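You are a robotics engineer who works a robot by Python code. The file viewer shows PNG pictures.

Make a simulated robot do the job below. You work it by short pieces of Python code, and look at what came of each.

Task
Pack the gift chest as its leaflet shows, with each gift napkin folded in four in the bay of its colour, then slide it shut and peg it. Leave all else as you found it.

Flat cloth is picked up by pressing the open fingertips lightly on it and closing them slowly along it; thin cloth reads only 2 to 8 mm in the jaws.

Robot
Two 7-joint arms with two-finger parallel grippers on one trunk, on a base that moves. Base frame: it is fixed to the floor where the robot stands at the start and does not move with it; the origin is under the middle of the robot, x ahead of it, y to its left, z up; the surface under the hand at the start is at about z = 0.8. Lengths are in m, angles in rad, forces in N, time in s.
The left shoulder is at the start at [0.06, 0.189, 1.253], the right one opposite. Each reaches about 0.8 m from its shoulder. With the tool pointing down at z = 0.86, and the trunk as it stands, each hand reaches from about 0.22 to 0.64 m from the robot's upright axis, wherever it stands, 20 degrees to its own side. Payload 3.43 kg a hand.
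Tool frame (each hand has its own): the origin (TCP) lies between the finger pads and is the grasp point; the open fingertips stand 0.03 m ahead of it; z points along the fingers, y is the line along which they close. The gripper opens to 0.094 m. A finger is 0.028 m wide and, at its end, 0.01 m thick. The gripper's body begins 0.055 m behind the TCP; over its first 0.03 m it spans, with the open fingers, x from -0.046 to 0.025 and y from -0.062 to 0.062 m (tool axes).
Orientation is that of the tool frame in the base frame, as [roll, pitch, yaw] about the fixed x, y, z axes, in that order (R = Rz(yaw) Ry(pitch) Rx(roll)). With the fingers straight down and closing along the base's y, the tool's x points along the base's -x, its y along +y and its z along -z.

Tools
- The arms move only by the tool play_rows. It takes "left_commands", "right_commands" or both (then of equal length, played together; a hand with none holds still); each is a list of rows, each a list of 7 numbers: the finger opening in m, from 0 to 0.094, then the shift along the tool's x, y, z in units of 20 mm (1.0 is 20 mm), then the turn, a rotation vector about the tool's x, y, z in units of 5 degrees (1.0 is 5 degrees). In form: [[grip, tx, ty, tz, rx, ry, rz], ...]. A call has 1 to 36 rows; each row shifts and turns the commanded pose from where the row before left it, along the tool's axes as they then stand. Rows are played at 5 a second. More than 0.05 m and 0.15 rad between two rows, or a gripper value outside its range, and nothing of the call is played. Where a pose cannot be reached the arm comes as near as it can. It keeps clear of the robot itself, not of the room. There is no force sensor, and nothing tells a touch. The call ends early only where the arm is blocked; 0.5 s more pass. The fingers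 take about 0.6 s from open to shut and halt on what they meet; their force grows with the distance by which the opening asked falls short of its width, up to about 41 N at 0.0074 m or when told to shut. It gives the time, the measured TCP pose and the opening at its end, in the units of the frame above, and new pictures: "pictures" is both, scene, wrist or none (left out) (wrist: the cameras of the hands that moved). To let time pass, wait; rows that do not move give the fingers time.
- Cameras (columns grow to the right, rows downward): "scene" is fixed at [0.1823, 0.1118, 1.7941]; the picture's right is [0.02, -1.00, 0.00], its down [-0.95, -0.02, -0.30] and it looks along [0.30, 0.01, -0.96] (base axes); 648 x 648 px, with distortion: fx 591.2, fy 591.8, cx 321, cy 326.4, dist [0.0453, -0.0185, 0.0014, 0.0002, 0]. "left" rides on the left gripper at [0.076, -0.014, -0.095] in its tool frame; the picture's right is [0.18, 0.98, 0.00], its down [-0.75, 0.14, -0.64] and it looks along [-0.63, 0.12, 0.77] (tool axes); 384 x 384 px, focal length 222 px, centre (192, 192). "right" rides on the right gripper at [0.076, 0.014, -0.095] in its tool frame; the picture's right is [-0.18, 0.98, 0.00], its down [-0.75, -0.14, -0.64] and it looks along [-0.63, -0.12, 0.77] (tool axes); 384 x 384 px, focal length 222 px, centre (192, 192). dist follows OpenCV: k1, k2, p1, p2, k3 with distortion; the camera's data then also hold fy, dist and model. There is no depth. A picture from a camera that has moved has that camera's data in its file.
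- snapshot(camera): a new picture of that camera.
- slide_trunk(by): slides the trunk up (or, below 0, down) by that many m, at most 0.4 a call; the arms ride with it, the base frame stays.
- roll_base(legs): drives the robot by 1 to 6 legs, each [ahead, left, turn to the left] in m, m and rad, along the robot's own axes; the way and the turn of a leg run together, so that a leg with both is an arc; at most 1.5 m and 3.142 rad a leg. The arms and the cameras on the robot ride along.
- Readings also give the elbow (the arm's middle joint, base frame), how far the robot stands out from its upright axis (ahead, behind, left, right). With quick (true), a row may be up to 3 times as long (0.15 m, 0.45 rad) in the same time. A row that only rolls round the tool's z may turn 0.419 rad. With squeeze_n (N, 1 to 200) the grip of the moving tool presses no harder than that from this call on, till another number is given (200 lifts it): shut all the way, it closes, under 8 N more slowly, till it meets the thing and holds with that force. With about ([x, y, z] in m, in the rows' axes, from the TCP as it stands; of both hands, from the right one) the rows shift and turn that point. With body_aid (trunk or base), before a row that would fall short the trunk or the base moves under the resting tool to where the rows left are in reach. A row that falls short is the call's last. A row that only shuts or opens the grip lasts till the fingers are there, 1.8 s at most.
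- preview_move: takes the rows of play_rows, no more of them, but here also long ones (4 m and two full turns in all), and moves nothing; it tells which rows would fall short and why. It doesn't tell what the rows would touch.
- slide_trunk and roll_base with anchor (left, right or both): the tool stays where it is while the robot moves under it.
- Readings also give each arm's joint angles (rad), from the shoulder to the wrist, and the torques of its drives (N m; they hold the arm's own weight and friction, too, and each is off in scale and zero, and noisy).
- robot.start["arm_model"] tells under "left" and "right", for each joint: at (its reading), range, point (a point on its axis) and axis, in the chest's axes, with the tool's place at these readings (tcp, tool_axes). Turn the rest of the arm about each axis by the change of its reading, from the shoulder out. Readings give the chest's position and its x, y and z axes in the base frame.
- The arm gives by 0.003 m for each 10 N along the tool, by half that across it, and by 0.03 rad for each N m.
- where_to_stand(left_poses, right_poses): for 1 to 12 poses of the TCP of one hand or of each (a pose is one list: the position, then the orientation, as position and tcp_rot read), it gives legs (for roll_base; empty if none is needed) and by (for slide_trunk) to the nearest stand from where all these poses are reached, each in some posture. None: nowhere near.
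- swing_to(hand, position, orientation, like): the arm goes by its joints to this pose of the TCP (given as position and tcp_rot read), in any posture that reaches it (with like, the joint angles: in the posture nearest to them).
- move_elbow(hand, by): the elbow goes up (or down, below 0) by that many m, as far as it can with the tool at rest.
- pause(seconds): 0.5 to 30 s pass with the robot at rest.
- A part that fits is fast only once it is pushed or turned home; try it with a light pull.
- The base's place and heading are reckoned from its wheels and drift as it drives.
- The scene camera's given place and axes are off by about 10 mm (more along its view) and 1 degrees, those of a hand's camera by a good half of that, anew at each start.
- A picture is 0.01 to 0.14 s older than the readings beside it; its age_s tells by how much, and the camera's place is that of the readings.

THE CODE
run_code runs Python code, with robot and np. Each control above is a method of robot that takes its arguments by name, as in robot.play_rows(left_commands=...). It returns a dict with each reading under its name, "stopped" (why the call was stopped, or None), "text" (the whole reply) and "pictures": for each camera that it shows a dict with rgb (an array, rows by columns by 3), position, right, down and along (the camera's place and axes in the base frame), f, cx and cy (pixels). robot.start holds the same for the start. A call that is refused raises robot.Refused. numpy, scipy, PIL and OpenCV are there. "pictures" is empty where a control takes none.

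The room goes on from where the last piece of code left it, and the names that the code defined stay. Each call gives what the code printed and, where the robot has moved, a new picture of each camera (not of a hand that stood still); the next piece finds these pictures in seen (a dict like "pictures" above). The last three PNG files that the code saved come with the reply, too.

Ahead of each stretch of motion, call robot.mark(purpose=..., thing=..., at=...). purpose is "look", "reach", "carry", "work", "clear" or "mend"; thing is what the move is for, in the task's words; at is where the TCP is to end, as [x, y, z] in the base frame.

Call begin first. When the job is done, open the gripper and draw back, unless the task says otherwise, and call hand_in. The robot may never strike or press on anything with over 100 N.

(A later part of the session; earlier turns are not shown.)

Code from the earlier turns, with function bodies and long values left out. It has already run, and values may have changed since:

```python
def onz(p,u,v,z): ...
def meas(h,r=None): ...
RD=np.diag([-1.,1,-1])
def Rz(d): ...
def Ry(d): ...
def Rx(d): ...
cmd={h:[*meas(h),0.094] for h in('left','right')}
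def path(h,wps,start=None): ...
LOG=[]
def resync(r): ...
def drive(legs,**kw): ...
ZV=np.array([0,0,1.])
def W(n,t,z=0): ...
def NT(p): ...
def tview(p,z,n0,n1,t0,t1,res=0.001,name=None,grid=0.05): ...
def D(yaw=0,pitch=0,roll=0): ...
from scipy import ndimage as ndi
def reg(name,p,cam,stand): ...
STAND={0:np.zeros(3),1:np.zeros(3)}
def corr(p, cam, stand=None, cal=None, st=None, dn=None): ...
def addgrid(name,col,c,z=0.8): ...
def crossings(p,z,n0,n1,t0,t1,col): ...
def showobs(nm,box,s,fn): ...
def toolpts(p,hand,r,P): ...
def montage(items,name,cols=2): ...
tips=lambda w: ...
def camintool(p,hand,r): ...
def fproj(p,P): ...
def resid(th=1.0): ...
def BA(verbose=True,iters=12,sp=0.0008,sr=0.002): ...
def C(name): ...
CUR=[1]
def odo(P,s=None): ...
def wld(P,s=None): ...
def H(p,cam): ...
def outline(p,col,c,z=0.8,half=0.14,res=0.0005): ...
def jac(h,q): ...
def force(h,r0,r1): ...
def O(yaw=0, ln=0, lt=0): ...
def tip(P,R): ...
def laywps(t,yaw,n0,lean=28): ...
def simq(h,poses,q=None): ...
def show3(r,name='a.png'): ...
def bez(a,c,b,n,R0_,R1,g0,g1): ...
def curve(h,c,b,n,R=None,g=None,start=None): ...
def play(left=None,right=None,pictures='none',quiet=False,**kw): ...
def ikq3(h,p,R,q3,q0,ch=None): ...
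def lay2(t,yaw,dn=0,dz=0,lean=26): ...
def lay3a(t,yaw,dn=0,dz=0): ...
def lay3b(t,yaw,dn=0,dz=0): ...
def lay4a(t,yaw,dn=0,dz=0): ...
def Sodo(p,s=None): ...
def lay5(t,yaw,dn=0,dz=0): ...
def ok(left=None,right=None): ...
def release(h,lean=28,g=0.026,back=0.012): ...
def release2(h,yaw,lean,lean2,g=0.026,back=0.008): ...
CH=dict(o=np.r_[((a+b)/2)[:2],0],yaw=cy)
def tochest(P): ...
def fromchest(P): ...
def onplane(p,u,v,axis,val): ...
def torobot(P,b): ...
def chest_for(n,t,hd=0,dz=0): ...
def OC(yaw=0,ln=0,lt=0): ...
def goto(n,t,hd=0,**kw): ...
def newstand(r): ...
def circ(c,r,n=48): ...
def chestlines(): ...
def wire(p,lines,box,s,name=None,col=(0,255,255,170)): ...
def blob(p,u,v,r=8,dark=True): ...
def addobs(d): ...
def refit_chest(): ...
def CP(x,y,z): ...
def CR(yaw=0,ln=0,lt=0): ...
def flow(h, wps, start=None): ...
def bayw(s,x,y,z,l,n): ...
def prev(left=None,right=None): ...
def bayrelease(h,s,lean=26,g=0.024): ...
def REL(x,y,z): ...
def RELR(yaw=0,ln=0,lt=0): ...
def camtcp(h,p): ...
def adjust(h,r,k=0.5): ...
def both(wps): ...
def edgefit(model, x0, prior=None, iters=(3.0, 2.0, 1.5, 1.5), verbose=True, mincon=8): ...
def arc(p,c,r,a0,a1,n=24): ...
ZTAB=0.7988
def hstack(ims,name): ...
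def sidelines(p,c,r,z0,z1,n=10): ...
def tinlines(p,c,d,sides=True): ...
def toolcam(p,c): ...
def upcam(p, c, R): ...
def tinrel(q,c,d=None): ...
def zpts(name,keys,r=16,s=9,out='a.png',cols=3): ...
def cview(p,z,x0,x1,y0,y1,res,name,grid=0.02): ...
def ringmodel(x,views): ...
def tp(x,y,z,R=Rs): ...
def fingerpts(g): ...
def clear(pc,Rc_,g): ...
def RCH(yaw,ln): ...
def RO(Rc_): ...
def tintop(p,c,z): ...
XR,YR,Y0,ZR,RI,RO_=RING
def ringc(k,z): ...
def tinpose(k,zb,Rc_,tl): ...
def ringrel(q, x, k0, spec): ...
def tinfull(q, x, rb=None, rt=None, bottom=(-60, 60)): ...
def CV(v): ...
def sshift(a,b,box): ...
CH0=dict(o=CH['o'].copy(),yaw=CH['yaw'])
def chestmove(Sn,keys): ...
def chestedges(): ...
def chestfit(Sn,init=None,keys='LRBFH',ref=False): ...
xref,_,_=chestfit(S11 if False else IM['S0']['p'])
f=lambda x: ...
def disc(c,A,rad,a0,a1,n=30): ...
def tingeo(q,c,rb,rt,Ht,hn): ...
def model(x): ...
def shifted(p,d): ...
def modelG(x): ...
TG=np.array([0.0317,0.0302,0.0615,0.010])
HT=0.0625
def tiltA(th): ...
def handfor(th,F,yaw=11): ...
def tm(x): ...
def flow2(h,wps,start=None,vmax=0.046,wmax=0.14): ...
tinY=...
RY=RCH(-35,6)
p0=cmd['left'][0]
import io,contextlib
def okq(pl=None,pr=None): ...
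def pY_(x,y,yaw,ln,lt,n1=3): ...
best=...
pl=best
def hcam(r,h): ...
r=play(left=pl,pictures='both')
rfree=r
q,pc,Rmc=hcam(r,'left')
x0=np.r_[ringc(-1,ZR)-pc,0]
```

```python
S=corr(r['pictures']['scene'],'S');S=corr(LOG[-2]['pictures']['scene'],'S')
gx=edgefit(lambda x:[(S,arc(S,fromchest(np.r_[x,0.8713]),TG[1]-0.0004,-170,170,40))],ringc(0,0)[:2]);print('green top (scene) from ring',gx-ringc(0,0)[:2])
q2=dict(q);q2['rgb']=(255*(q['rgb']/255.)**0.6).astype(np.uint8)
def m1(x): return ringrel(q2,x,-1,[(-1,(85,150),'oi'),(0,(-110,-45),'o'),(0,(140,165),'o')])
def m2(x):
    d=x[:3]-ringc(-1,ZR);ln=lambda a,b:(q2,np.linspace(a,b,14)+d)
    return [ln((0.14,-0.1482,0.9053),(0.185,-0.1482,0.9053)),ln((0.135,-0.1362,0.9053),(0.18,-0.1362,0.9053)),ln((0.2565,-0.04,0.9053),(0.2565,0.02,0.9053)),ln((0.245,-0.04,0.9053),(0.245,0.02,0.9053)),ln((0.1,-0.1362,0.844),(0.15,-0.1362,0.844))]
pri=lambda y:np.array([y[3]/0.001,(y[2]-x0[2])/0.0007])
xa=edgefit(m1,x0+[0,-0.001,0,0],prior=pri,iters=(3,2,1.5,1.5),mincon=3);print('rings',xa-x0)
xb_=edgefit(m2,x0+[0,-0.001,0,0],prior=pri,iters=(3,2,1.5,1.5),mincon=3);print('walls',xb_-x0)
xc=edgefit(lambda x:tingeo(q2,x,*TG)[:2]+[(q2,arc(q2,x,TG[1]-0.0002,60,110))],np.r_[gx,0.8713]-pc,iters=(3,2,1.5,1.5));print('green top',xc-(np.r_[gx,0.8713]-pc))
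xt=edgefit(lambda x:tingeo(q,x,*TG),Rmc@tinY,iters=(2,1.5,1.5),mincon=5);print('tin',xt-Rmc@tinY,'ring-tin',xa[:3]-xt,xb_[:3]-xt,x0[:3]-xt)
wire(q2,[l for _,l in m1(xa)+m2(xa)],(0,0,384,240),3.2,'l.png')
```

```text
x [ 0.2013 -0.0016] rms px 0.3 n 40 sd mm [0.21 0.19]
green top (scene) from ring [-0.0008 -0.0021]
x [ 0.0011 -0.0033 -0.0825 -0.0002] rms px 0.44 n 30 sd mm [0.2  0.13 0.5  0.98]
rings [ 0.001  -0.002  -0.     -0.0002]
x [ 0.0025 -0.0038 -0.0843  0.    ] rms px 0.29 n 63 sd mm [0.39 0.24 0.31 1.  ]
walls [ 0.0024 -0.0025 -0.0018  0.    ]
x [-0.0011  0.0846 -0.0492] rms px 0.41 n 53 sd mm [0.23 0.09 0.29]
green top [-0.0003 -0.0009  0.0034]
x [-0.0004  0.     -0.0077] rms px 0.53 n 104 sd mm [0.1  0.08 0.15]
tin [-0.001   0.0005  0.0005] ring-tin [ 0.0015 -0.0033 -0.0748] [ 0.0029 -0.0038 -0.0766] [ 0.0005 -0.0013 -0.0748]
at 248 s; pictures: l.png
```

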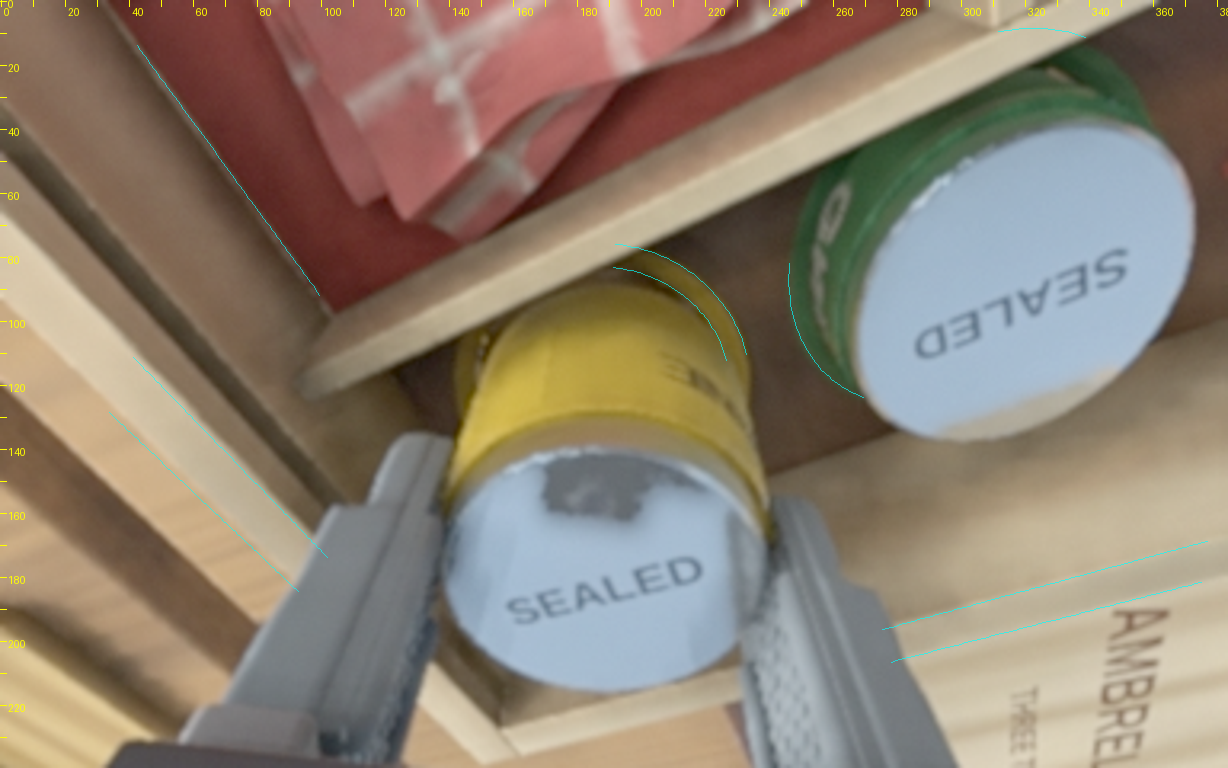

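```python
p0=cmd['left'][0]+CV((0.0010,-0.0029,0));zb0=ZR+0.0745-HT;print(zb0)
pl=path('left',[dict(p=p0-ZV*0.006,n=2),dict(p=p0-ZV*(zb0-0.836),n=3)])
pl2=path('left',[dict(p=p0-ZV*(zb0-0.8095),n=5)],start=pl[-1])
if ok(pl+pl2):
    robot.mark(purpose='carry',thing='yellow tin',at=list(map(float,pl2[-1][0])))
    r=play(left=pl,pictures='wrist');F=force('left',rfree,r);print('F',F)
    q,pc,Rmc=hcam(r,'left');xt2=edgefit(lambda x:tingeo(q,x,*TG)[:3],xt,iters=(3,2,1.5),mincon=5);print('tin moved',xt2-xt)
    if r['ok'] and np.linalg.norm(F)<4 and np.linalg.norm(xt2-xt)<0.0018:
        r=play(left=pl2,pictures='both');print('F',force('left',rfree,r));q,pc,Rmc=hcam(r,'left')
    print('top',pc+Rmc@tinY)
    wire(q,[l for _,l in ringrel(q,np.r_[ringc(-1,ZR)-pc+[0.001,-0.002,0],0],-1,[(k,(-180,180),'oi') for k in(-1,0)])+tingeo(q,xt,*TG)],(0,0,384,240),3.2,'l.png')
```

```text
0.8534353771826277
every row is in reach
left p [ 0.6113 -0.1702  0.9058] rpy [3.141 0.098 2.816] w 0.0626 err mm [-1.5 -1.2 -1.9] deg [ 0.15  0.35 -0.33]
   q [-0.642, 1.433, 0.065, 0.752, -0.007, 0.791, 0.058] tau [-0.73, -18.33, -10.93, -3.63, 0.04, -0.27, -0.01]
t 249.8 stopped None trunk [-0.827, 0.163] base [0.0707, -0.1606, 0.266]
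F [0.2107 0.1142 0.0674]
x [-0.0003 -0.0001 -0.0076] rms px 0.27 n 62 sd mm [0.14 0.09 0.17]
tin moved [ 0.     -0.0001  0.    ]
left p [ 0.612  -0.1691  0.8815] rpy [3.141 0.097 2.818] w 0.0626 err mm [-0.8 -0.1  0.3] deg [ 0.17  0.41 -0.22]
   q [-0.642, 1.534, 0.037, 0.667, -0.007, 0.803, 0.056] tau [-0.88, -18.44, -11.11, -3.93, 0.0, -0.3, 0.02]
t 251.1 stopped None trunk [-0.827, 0.163] base [0.0707, -0.1606, 0.266]
F [-0.0398  0.2781 -0.2173]
top [ 0.2023 -0.0912  0.8733]
at 251 s; pictures: scene, left, l.png
```

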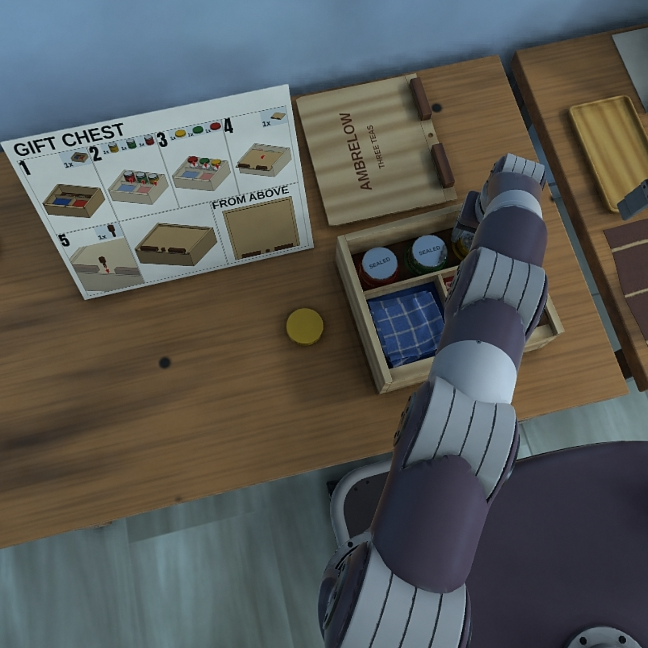

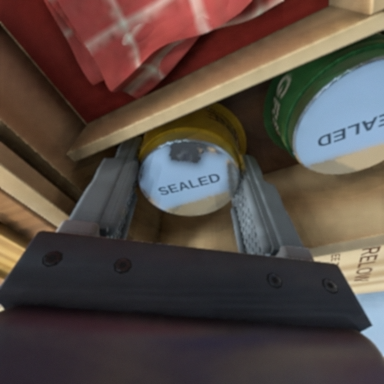

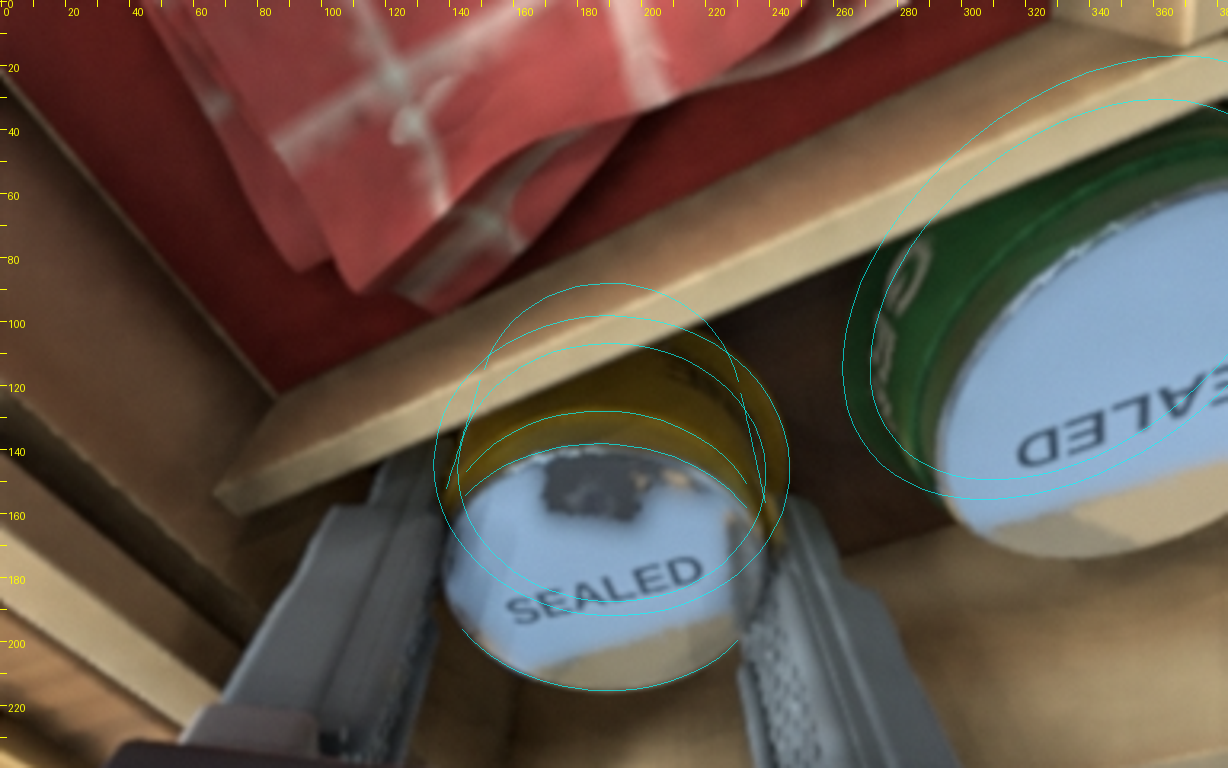

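```python
S=corr(r['pictures']['scene'],'S');L61=corr(LOG[61]['pictures']['left'],'L',CUR[0]);L10=C('L10')
def capgeo(p,c,rc,hc,sides=False):
    return [(p,arc(p,c,rc-0.0003,100,260)),(p,arc(p,c,rc-0.0003,-60,60)),(p,arc(p,c-ZV*hc,rc,-65,65))]
c0=onz(S,305,325.5,0.813)
def mc(x): return capgeo(S,x[:3],x[3],x[4])+capgeo(shifted(L61,x[5:8]),x[:3],x[3],x[4])+capgeo(shifted(L10,x[8:11]),x[:3],x[3],x[4])
xcap=edgefit(mc,np.r_[c0,0.0325,0.014,np.zeros(6)],prior=lambda y:np.r_[y[5:]/0.0004],iters=(3,2,1.5,1.2),mincon=4);print(NT(xcap[:3]),xcap[2]-xcap[4])
hstack([wire(p,[l for p_,l in mc(xcap) if p_['rgb'] is p['rgb']],box,s) for p,box,s in[(S,(280,302,330,352),10),(shifted(L61,xcap[5:8]),(182,170,234,220),10),(shifted(L10,xcap[8:11]),(75,20,145,92),7)]],'a.png')
```

```text
x [ 0.4654  0.1442  0.8157  0.0325  0.0142  0.0015 -0.0006 -0.0001 -0.0001 -0.001   0.0001] rms px 0.18 n 180 sd mm [0.42 0.2  1.25 0.13 0.48 0.9  0.34 0.4  0.29 0.31 0.38]
[0.4867 0.023  0.8157] 0.8015511407278371
at 251 s; pictures: a.png
```

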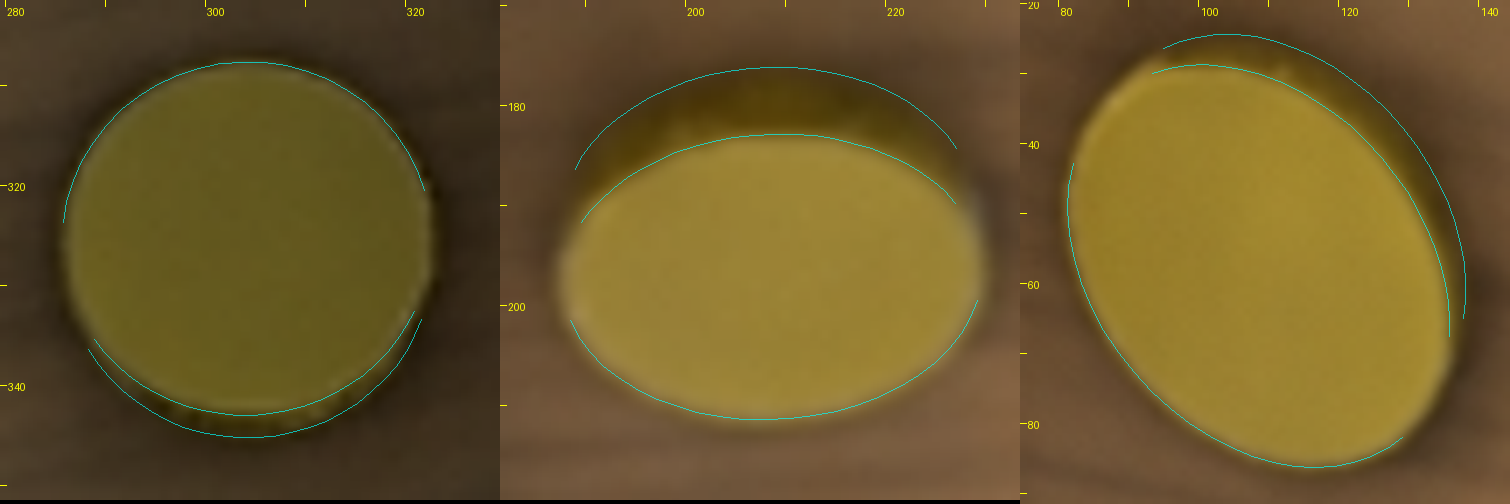

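```python
for psi in(-30,-35,-40,-45):
    Rc_=RCH(psi,6);pc_=tip(ringc(-1,0.8645),Rc_);print(psi,[clear(pc_,Rc_,g).tolist() for g in(0.065,0.070)])
p0=cmd['left'][0];u=cmd['left'][1][:,1]
p1=p0+u*0.0007-ZV*0.001
pl0=path('left',[dict(p=p0-ZV*0.0015,n=1),dict(p=p1,g=0.067,n=2),dict(n=1)])
cC=odo(np.r_[xcap[:2],0]);RCg=RO(RCH(-15,6));pgC=tip(cC+ZV*(ZTAB+0.0036),RCg)
pl1=flow2('left',[(p1+ZV*0.015,None,0.067,2),(p1+ZV*0.065,None,0.067,3),(CP(0.18,0.0,0.985),RO(RCH(-29,6)),0.074,3),(CP(0.135,0.20,0.975),RCg,0.082,5),(pgC+ZV*0.07,RCg,0.082,3)],start=pl0[-1])
print([np.round(tochest(wld(p+R[:,2]*0.03)),3).tolist() for p,R,g in pl1])
if ok(pl0+pl1):
    robot.mark(purpose='clear',thing='yellow tin',at=list(map(float,p1+ZV*0.065)))
    r=play(left=pl0+pl1[:4],quiet=True);print(r['left_width'])
    robot.mark(purpose='reach',thing='yellow cap',at=list(map(float,pgC)))
    r=play(left=pl1[4:],pictures='both')
    Sn=r['pictures']['scene'];x,S,_=chestfit(Sn,keys='RBFH');x=x-(xref-np.r_[CH0['o'][:2],CH0['yaw']]);print('chest change',x-np.r_[CH['o'][:2],CH['yaw']])
    ql=upcam(r['pictures']['left'],'L',RCg);y0=cC+ZV*0.8125-cmd['left'][0]
    xc=edgefit(lambda x:capgeo(ql,x[:3],x[3],x[4]),np.r_[y0,0.033,0.0135],prior=lambda y:np.array([(y[2]-y[4]+meas('left',r)[0][2]-ZTAB)/0.0002]),iters=(4,3,2,1.5),mincon=4);print('cap off',xc[:3]-y0)
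    wire(ql,[l for _,l in capgeo(ql,xc[:3],xc[3],xc[4])],(110,40,270,200),6,'l.png')
```

```text
-30 [[1.4, 9.5, 5.5], [-0.8, 8.3, 4.3]]
-35 [[2.8, 6.8, 3.2], [0.7, 5.3, 1.8]]
-40 [[4.5, 4.1, 1.1], [2.6, 2.5, -0.5]]
-45 [[6.6, 1.7, -0.7], [4.8, -0.1, -2.3]]
[[0.205, -0.092, 0.856], [0.205, -0.092, 0.865], [0.205, -0.092, 0.88], [0.205, -0.092, 0.898], [0.205, -0.092, 0.915], [0.201, -0.076, 0.932], [0.192, -0.039, 0.948], [0.183, -0.002, 0.955], [0.174, 0.033, 0.955], [0.162, 0.071, 0.954], [0.151, 0.11, 0.953], [0.142, 0.146, 0.951], [0.137, 0.177, 0.948], [0.138, 0.199, 0.945], [0.143, 0.215, 0.932], [0.146, 0.228, 0.905], [0.149, 0.237, 0.872]]
every row is in reach
0.067
left p [0.4622 0.1304 0.902 ] rpy [-3.138  0.097 -3.116] w 0.082 err mm [-2.4  0.8 -0.2] deg [-0.22  0.44 -0.23]
   q [-0.023, 0.808, 0.569, 1.534, 0.183, 0.138, -0.394] tau [-0.69, -12.72, -8.44, -1.49, 0.01, -0.24, 0.0]
t 257.2 stopped None trunk [-0.827, 0.163] base [0.0707, -0.1606, 0.266]
x [ 0.3984 -0.1291  0.3053] rms px 0.18 n 57 sd mm [0.14 0.2  1.39]
chest change [ 0.0001 -0.0011 -0.0146]
x [ 0.0062  0.0002 -0.0846  0.0326  0.0186] rms px 0.42 n 44 sd mm [0.43 0.14 1.04 0.32 1.02]
cap off [0.003  0.0001 0.0051]
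at 257 s; pictures: scene, left, l.png
```

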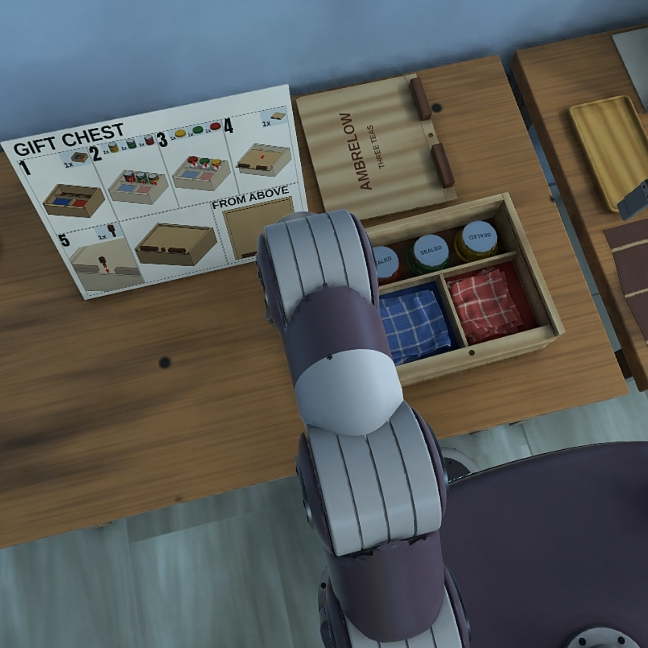

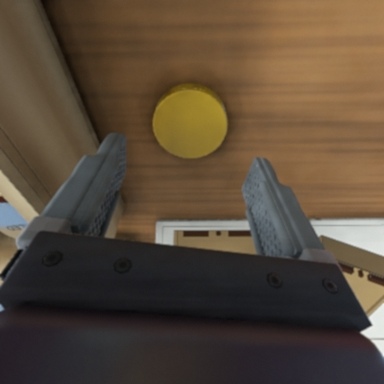

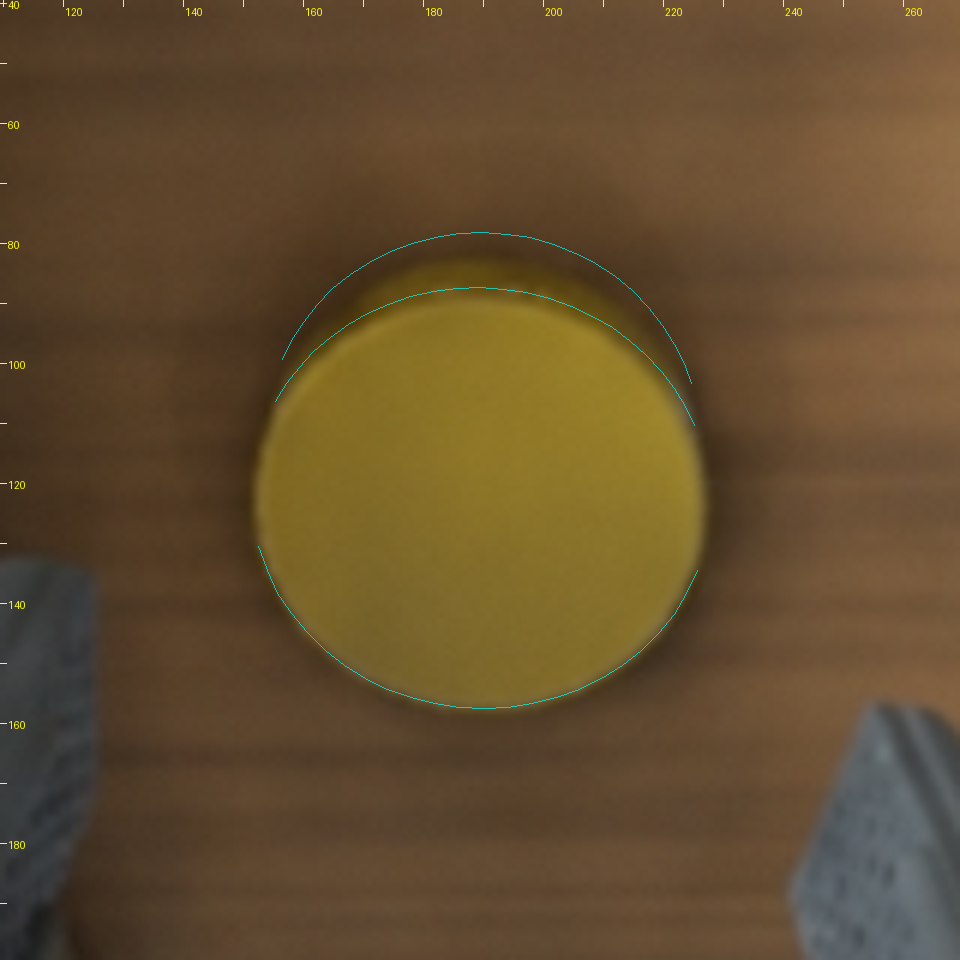

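```python
CH['o']=np.r_[x[:2],0];CH['yaw']=x[2]
def chroma(p,k=900):
    a=ndi.gaussian_filter(p['rgb'].astype(float),(0.5,0.5,0))+4;c=a/a.sum(2,keepdims=True);q=dict(p);q['rgb']=np.clip(128+(c-np.array([0.45,0.35,0.2]))*k,0,255).astype(np.uint8);return q
def capfit(q,x0,prior,sil=(75,285),bot=(-60,60),near=(-45,45),iters=(4,3,2,1.5),cache={}):
    qc=chroma(q)
    def m(x):
        L=[(q,arc(q,x[:3],x[3]-0.0002,*sil))]
        if near: L.append((q,arc(q,x[:3],x[3]-0.0004,*near)))
        if bot: L.append((qc,arc(q,x[:3]-ZV*x[4],x[3],*bot)))
        return L
    x=edgefit(m,x0,prior=prior,iters=iters,mincon=4);return x,[l for _,l in m(x)],qc
zt_=meas('left',r)[0][2]
xc,ls,qc=capfit(ql,np.r_[y0+[0.005,0,0],0.033,0.013],lambda y:np.array([(y[2]-y[4]+zt_-ZTAB)/0.0001]));print('cap off',xc[:3]-y0)
hstack([wire(ql,ls,(135,65,245,175),7),wire(qc,ls,(135,65,245,175),7)],'a.png')
```

```text
x [ 0.0098  0.0008 -0.0899  0.033   0.0133] rms px 0.2 n 68 sd mm [0.23 0.09 0.43 0.11 0.42]
cap off [ 0.0066  0.0007 -0.0002]
at 257 s; pictures: a.png
```

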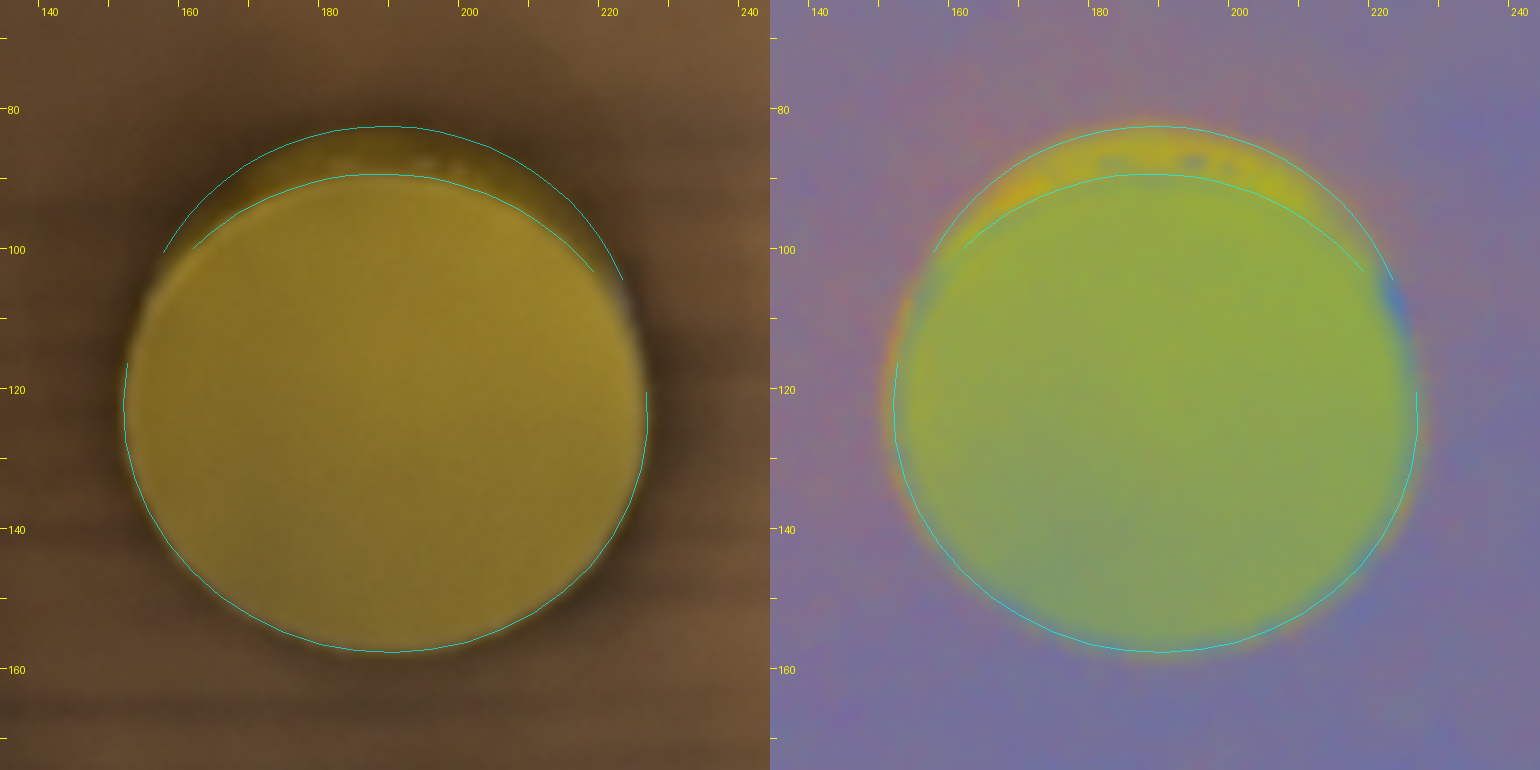

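```python
CAP=np.array([0.033,0.0133])
pgC2=pgC+np.array([0.0052+0.0005,0.0008,0])
pl=flow2('left',[(pgC2+ZV*0.025,None,None,3),(pgC2+ZV*0.004,None,None,2),(pgC2,None,None,2)])
if ok(pl):
    robot.mark(purpose='reach',thing='yellow cap',at=list(map(float,pgC2)))
    r0=r;r=play(left=pl,pictures='wrist');print('F',force('left',r0,r))
    ql=upcam(r['pictures']['left'],'L',RCg);y0=np.r_[(RCg[:,2]*0.026)[:2],ZTAB+CAP[1]-cmd['left'][0][2]]
    xc,ls,qc=capfit(ql,np.r_[y0,CAP],lambda y:np.array([(y[3]-CAP[0])/0.00005]),sil=(100,260));print('cap off',xc[:3]-y0,'table below TCP',xc[2]-xc[4],'tool',RCg.T@xc[:3])
    hstack([wire(ql,ls,(110,80,270,220),5),wire(qc,ls,(110,80,270,220),5)],'a.png')
```

```text
every row is in reach
left p [0.4688 0.1312 0.8302] rpy [ 3.142  0.096 -3.115] w 0.0819 err mm [-1.5  0.8 -2. ] deg [-0.04  0.5  -0.16]
   q [-0.03, 1.04, 0.569, 1.34, 0.209, 0.099, -0.417] tau [-1.1, -11.14, -6.75, -0.27, 0.03, -0.08, 0.03]
t 259.2 stopped None trunk [-0.827, 0.163] base [0.0707, -0.1606, 0.266]
F [1.208  0.3556 3.4654]
x [ 0.0021  0.0001 -0.019   0.033   0.0129] rms px 0.29 n 72 sd mm [0.19 0.08 0.24 0.05 0.26]
cap off [-0.0006  0.0001  0.0012] table below TCP -0.03189480611184554 tool [-0.0001  0.0001  0.0191]
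at 259 s; pictures: scene, left, a.png
```

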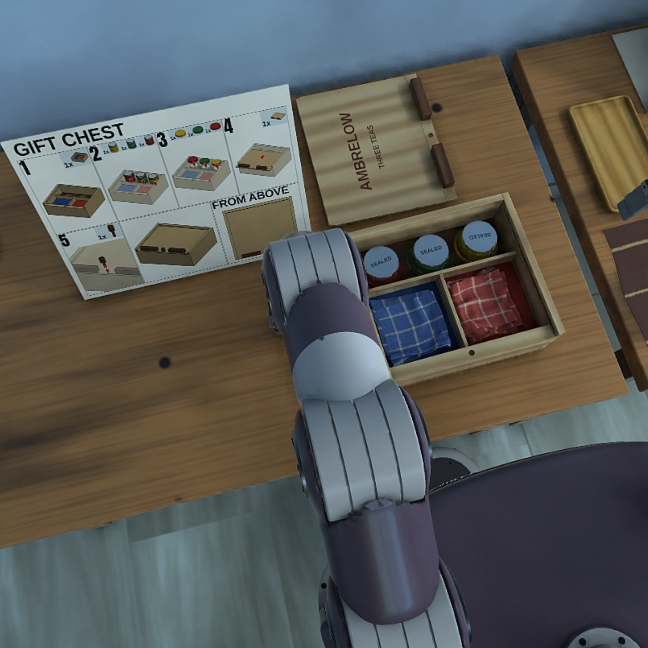

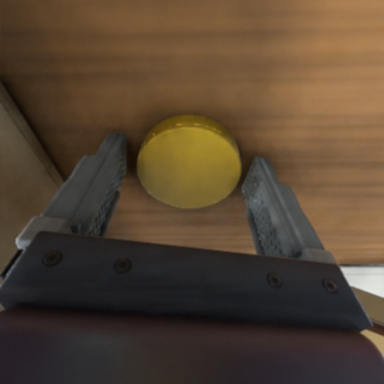

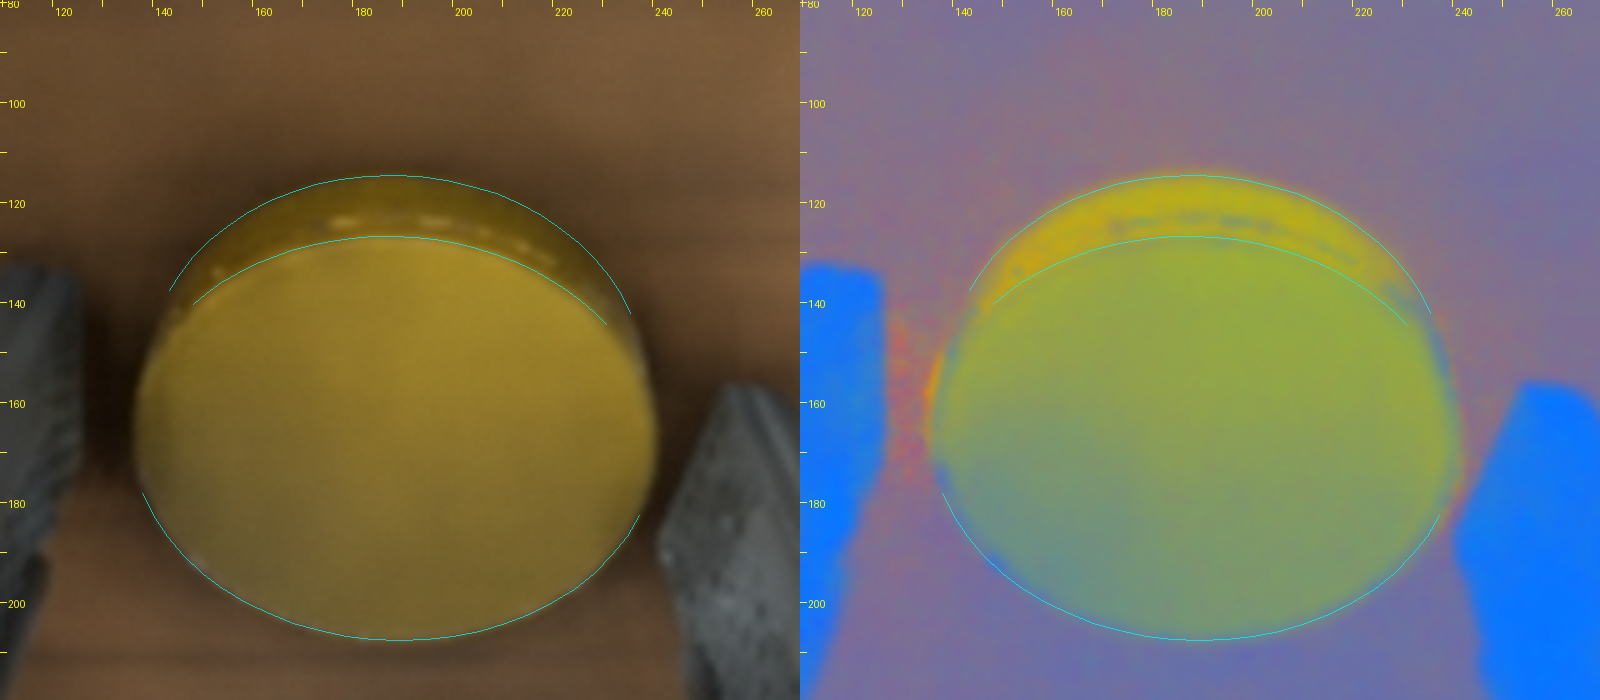

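```python
S=corr(robot.snapshot(camera='scene')['pictures']['scene'],'S');ZTT=0.8713
def tintops(S,ks=(-1,0,1)):
    return {k:edgefit(lambda x:[(S,arc(S,fromchest(np.r_[x,ZTT]),TG[1]-0.0004,-170,170,40))],ringc(k,0)[:2],verbose=False) for k in ks}
TT=tintops(S);print({k:np.round((v-ringc(k,0)[:2])*1000,1) for k,v in TT.items()})
capL=RCg.T@xc[:3]+np.array([0,0,0.0005]);capL[1]=0
def cappose(xy,zb,Rc_,cl): return CP(*(np.r_[xy,zb+CAP[1]]-Rc_@cl))
p0=cmd['left'][0]+ZV*0.0005
pl0=path('left',[dict(p=p0,g=0.068,n=2),dict(g=0.057,n=2),dict(n=1)])
RY=RCH(-37,6);aim=TT[-1]+np.array([0.001,-0.0025])
pl1=flow2('left',[(p0+ZV*0.05,None,None,2),(CP(0.155,0.19,0.96),RO(RCH(-20,6)),None,3),(cappose(aim+[-0.005,0.025],0.925,RY,capL),RO(RY),None,6),(cappose(aim,0.912,RY,capL),RO(RY),None,3)],start=pl0[-1])
print([np.round(tochest(wld(p+R[:,2]*0.03)),3).tolist() for p,R,g in pl1])
if ok(pl0+pl1):
    robot.mark(purpose='reach',thing='yellow cap',at=list(map(float,p0)))
    r=play(left=pl0,pictures='wrist');rgC=r
    if 0.061<r['left_width']<0.068:
        robot.mark(purpose='carry',thing='yellow cap',at=list(map(float,pl1[-1][0])))
        r=play(left=pl1,pictures='both');rfree=r
        q,pc,Rmc=hcam(r,'left');ct=np.r_[aim,ZTT]-pc
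        wire(q,[circ(ct,TG[1]),circ(ct-ZV*0.01,TG[0]),circ(Rmc@capL,CAP[0]),circ(Rmc@capL-ZV*CAP[1],CAP[0])],(60,10,330,230),4.5,'l.png')
```

```text
{-1: array([ 1.7, -0.4]), 0: array([-0.4, -0.9]), 1: array([ 1.6, -1. ])}
[[0.152, 0.239, 0.828], [0.152, 0.239, 0.853], [0.153, 0.231, 0.884], [0.155, 0.211, 0.916], [0.158, 0.189, 0.93], [0.162, 0.163, 0.93], [0.167, 0.13, 0.93], [0.173, 0.092, 0.93], [0.18, 0.052, 0.93], [0.186, 0.014, 0.929], [0.192, -0.021, 0.929], [0.197, -0.049, 0.928], [0.201, -0.067, 0.928], [0.203, -0.078, 0.925], [0.205, -0.087, 0.921], [0.206, -0.092, 0.915]]
every row is in reach
left p [0.4686 0.1308 0.8302] rpy [ 3.141  0.094 -3.117] w 0.0633 err mm [-1.7  0.4 -2.5] deg [ 0.02  0.61 -0.27]
   q [-0.03, 1.042, 0.564, 1.344, 0.204, 0.099, -0.412] tau [-0.87, -12.75, -7.01, -0.96, 0.09, -0.04, -0.06]
t 261.4 stopped None trunk [-0.827, 0.163] base [0.0707, -0.1606, 0.266]
left p [ 0.6122 -0.1745  0.9429] rpy [3.14  0.1   2.768] w 0.0633 err mm [-0.6 -2.2 -1.9] deg [ 0.18  0.22 -0.24]
   q [-0.648, 1.326, 0.101, 0.785, 0.0, 0.827, 0.009] tau [-0.49, -17.78, -11.06, -3.82, 0.05, -0.2, -0.05]
t 265.2 stopped None trunk [-0.827, 0.163] base [0.0707, -0.1606, 0.266]
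at 265 s; pictures: scene, left, l.png
```

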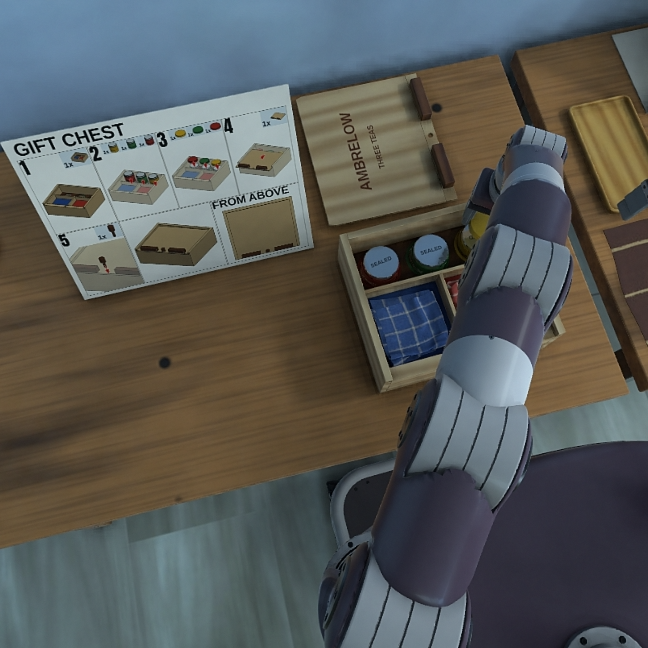

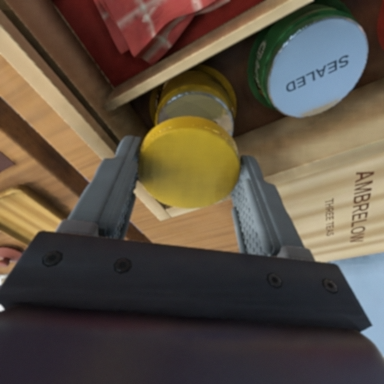

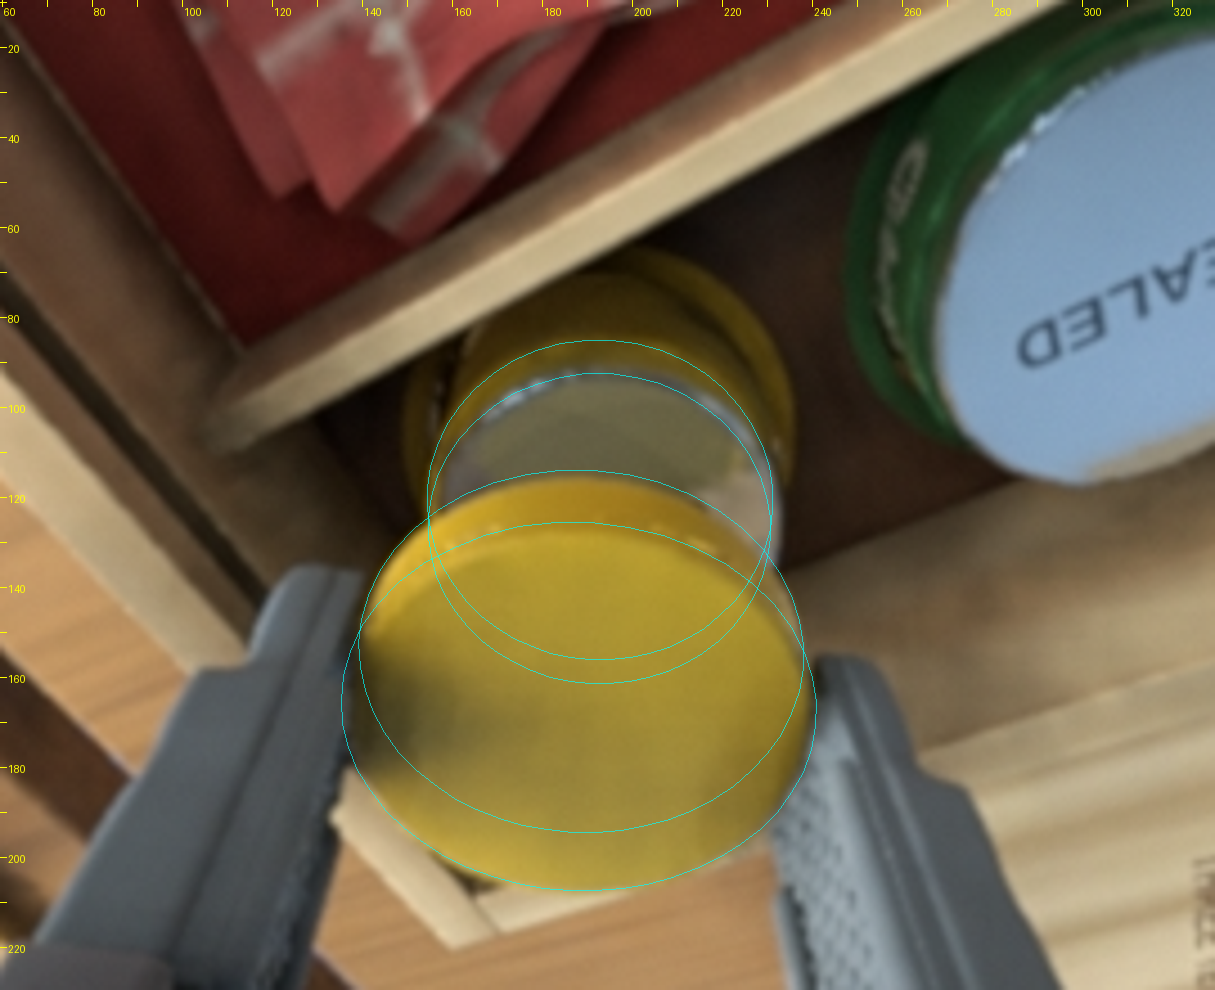

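```python
def gam(q,g=0.6): q2=dict(q);q2['rgb']=(255*(q['rgb']/255.)**g).astype(np.uint8);return q2
q2=gam(q)
xg_=edgefit(lambda x:[(q,arc(q,x,TG[1]-0.0004,-170,170,60))],np.r_[TT[0],ZTT]-pc+[0.001,-0.001,0],iters=(4,3,2,1.5));print('green top off',xg_-(np.r_[TT[0],ZTT]-pc))
xg2=edgefit(lambda x:[(q,arc(q,np.r_[x,ZTT-pc[2]],TG[1]-0.0004,-170,170,60))],xg_[:2],iters=(2,1.5));print('green, z fixed',xg2-(TT[0]-pc[:2]))
def my(x): return [(q2,arc(q2,x,TG[1],-80,100))]
xy_=edgefit(my,ct+[0.001,0.001,0],prior=lambda y:np.array([(y[2]-ct[2])/0.0003]),iters=(3,2,1.5,1.2),mincon=4);print('yellow off',xy_-(np.r_[TT[-1],ZTT]-pc))
xc2,ls,qc=capfit(q,np.r_[Rmc@capL,CAP],lambda y:np.array([(y[3]-CAP[0])/0.00005]),sil=(120,240),bot=(-45,45));print('cap',Rmc.T@xc2[:3],capL)
print('tin - cap',xy_-xc2[:3],' via green',xg2+TT[-1]-TT[0]-xc2[:2])
hstack([wire(q2,[my(xy_)[0][1]]+ls,(125,60,255,220),6),wire(q,[circ(xg_,TG[1]-0.0004)],(245,0,384,130),6)],'a.png')
```

```text
x [-0.0005  0.091  -0.0694] rms px 0.31 n 54 sd mm [0.12 0.1  0.22]
green top off [-0.0002 -0.0005  0.0022]
x [0.0005 0.0918] rms px 0.97 n 50 sd mm [0.11 0.11]
green, z fixed [0.0008 0.0003]
x [ 0.0023  0.0028 -0.0716] rms px 0.1 n 22 sd mm [0.13 0.11 0.29]
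yellow off [ 0.0004 -0.0004 -0.    ]
x [ 0.0021 -0.0024 -0.0196  0.033   0.0133] rms px 0.26 n 58 sd mm [0.23 0.13 0.31 0.05 0.23]
cap [-0.0011 -0.0007  0.0198] [-0.0001  0.      0.0196]
tin - cap [ 0.0002  0.0052 -0.0521]  via green [0.0006 0.0058]
at 265 s; pictures: a.png
```

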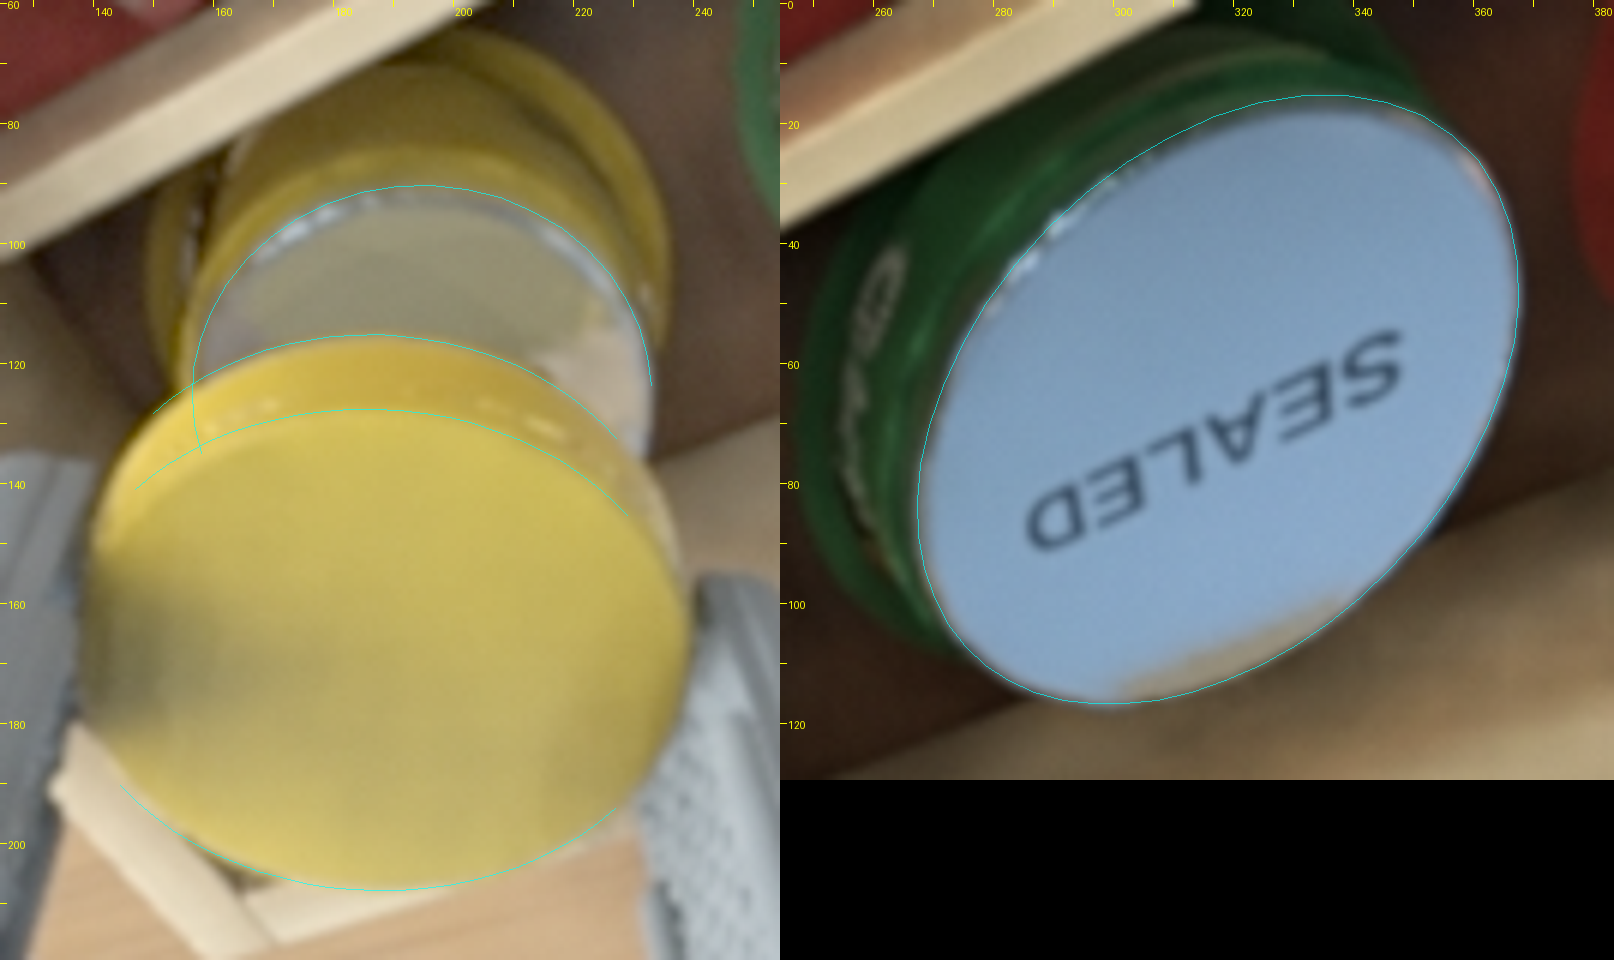

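```python
capL=np.array([-0.0006,0,0.0197])
p0=cmd['left'][0]+CV((-0.0002,0.003,0));p0[2]=ZTT+0.006+CAP[1]-(RY@capL)[2]
pl=flow2('left',[(p0+ZV*0.012,None,None,2),(p0+ZV*0.002,None,None,2),(p0,None,None,1)])
robot.mark(purpose='carry',thing='yellow cap',at=list(map(float,p0)))
r=play(left=pl,pictures='wrist');rfree=r
q,pc,Rmc=hcam(r,'left');q2=gam(q);ct=np.r_[TT[-1],ZTT]-pc
xg_=edgefit(lambda x:[(q,arc(q,x,TG[1]-0.0004,-170,170,60))],np.r_[TT[0],ZTT]-pc,iters=(4,3,2,1.5));print('green top off',xg_-(np.r_[TT[0],ZTT]-pc),'tin - cap via green',xg_+np.r_[TT[-1]-TT[0],0]-Rmc@capL)
hstack([wire(q2,[arc(q,ct,TG[1],-90,90),arc(q,ct-ZV*0.01,TG[0],-90,90),arc(q,Rmc@capL-ZV*CAP[1],CAP[0],-90,90),circ(xg_,TG[1]-0.0004)],(120,30,384,220),5)],'a.png')
```

```text
left p [ 0.6104 -0.1696  0.909 ] rpy [3.14  0.1   2.768] w 0.0633 err mm [-1.4 -0.1 -1.1] deg [ 0.18  0.22 -0.24]
   q [-0.642, 1.408, 0.101, 0.735, 0.0, 0.794, 0.003] tau [-0.59, -17.0, -10.68, -3.85, 0.03, -0.3, -0.02]
t 267.3 stopped None trunk [-0.827, 0.163] base [0.0707, -0.1606, 0.266]
x [ 0.0005  0.0872 -0.0369] rms px 0.44 n 46 sd mm [0.12 0.11 0.2 ]
green top off [0.0004 0.0009 0.0008] tin - cap via green [ 0.0006  0.0004 -0.0174]
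at 267 s; pictures: scene, left, a.png
```

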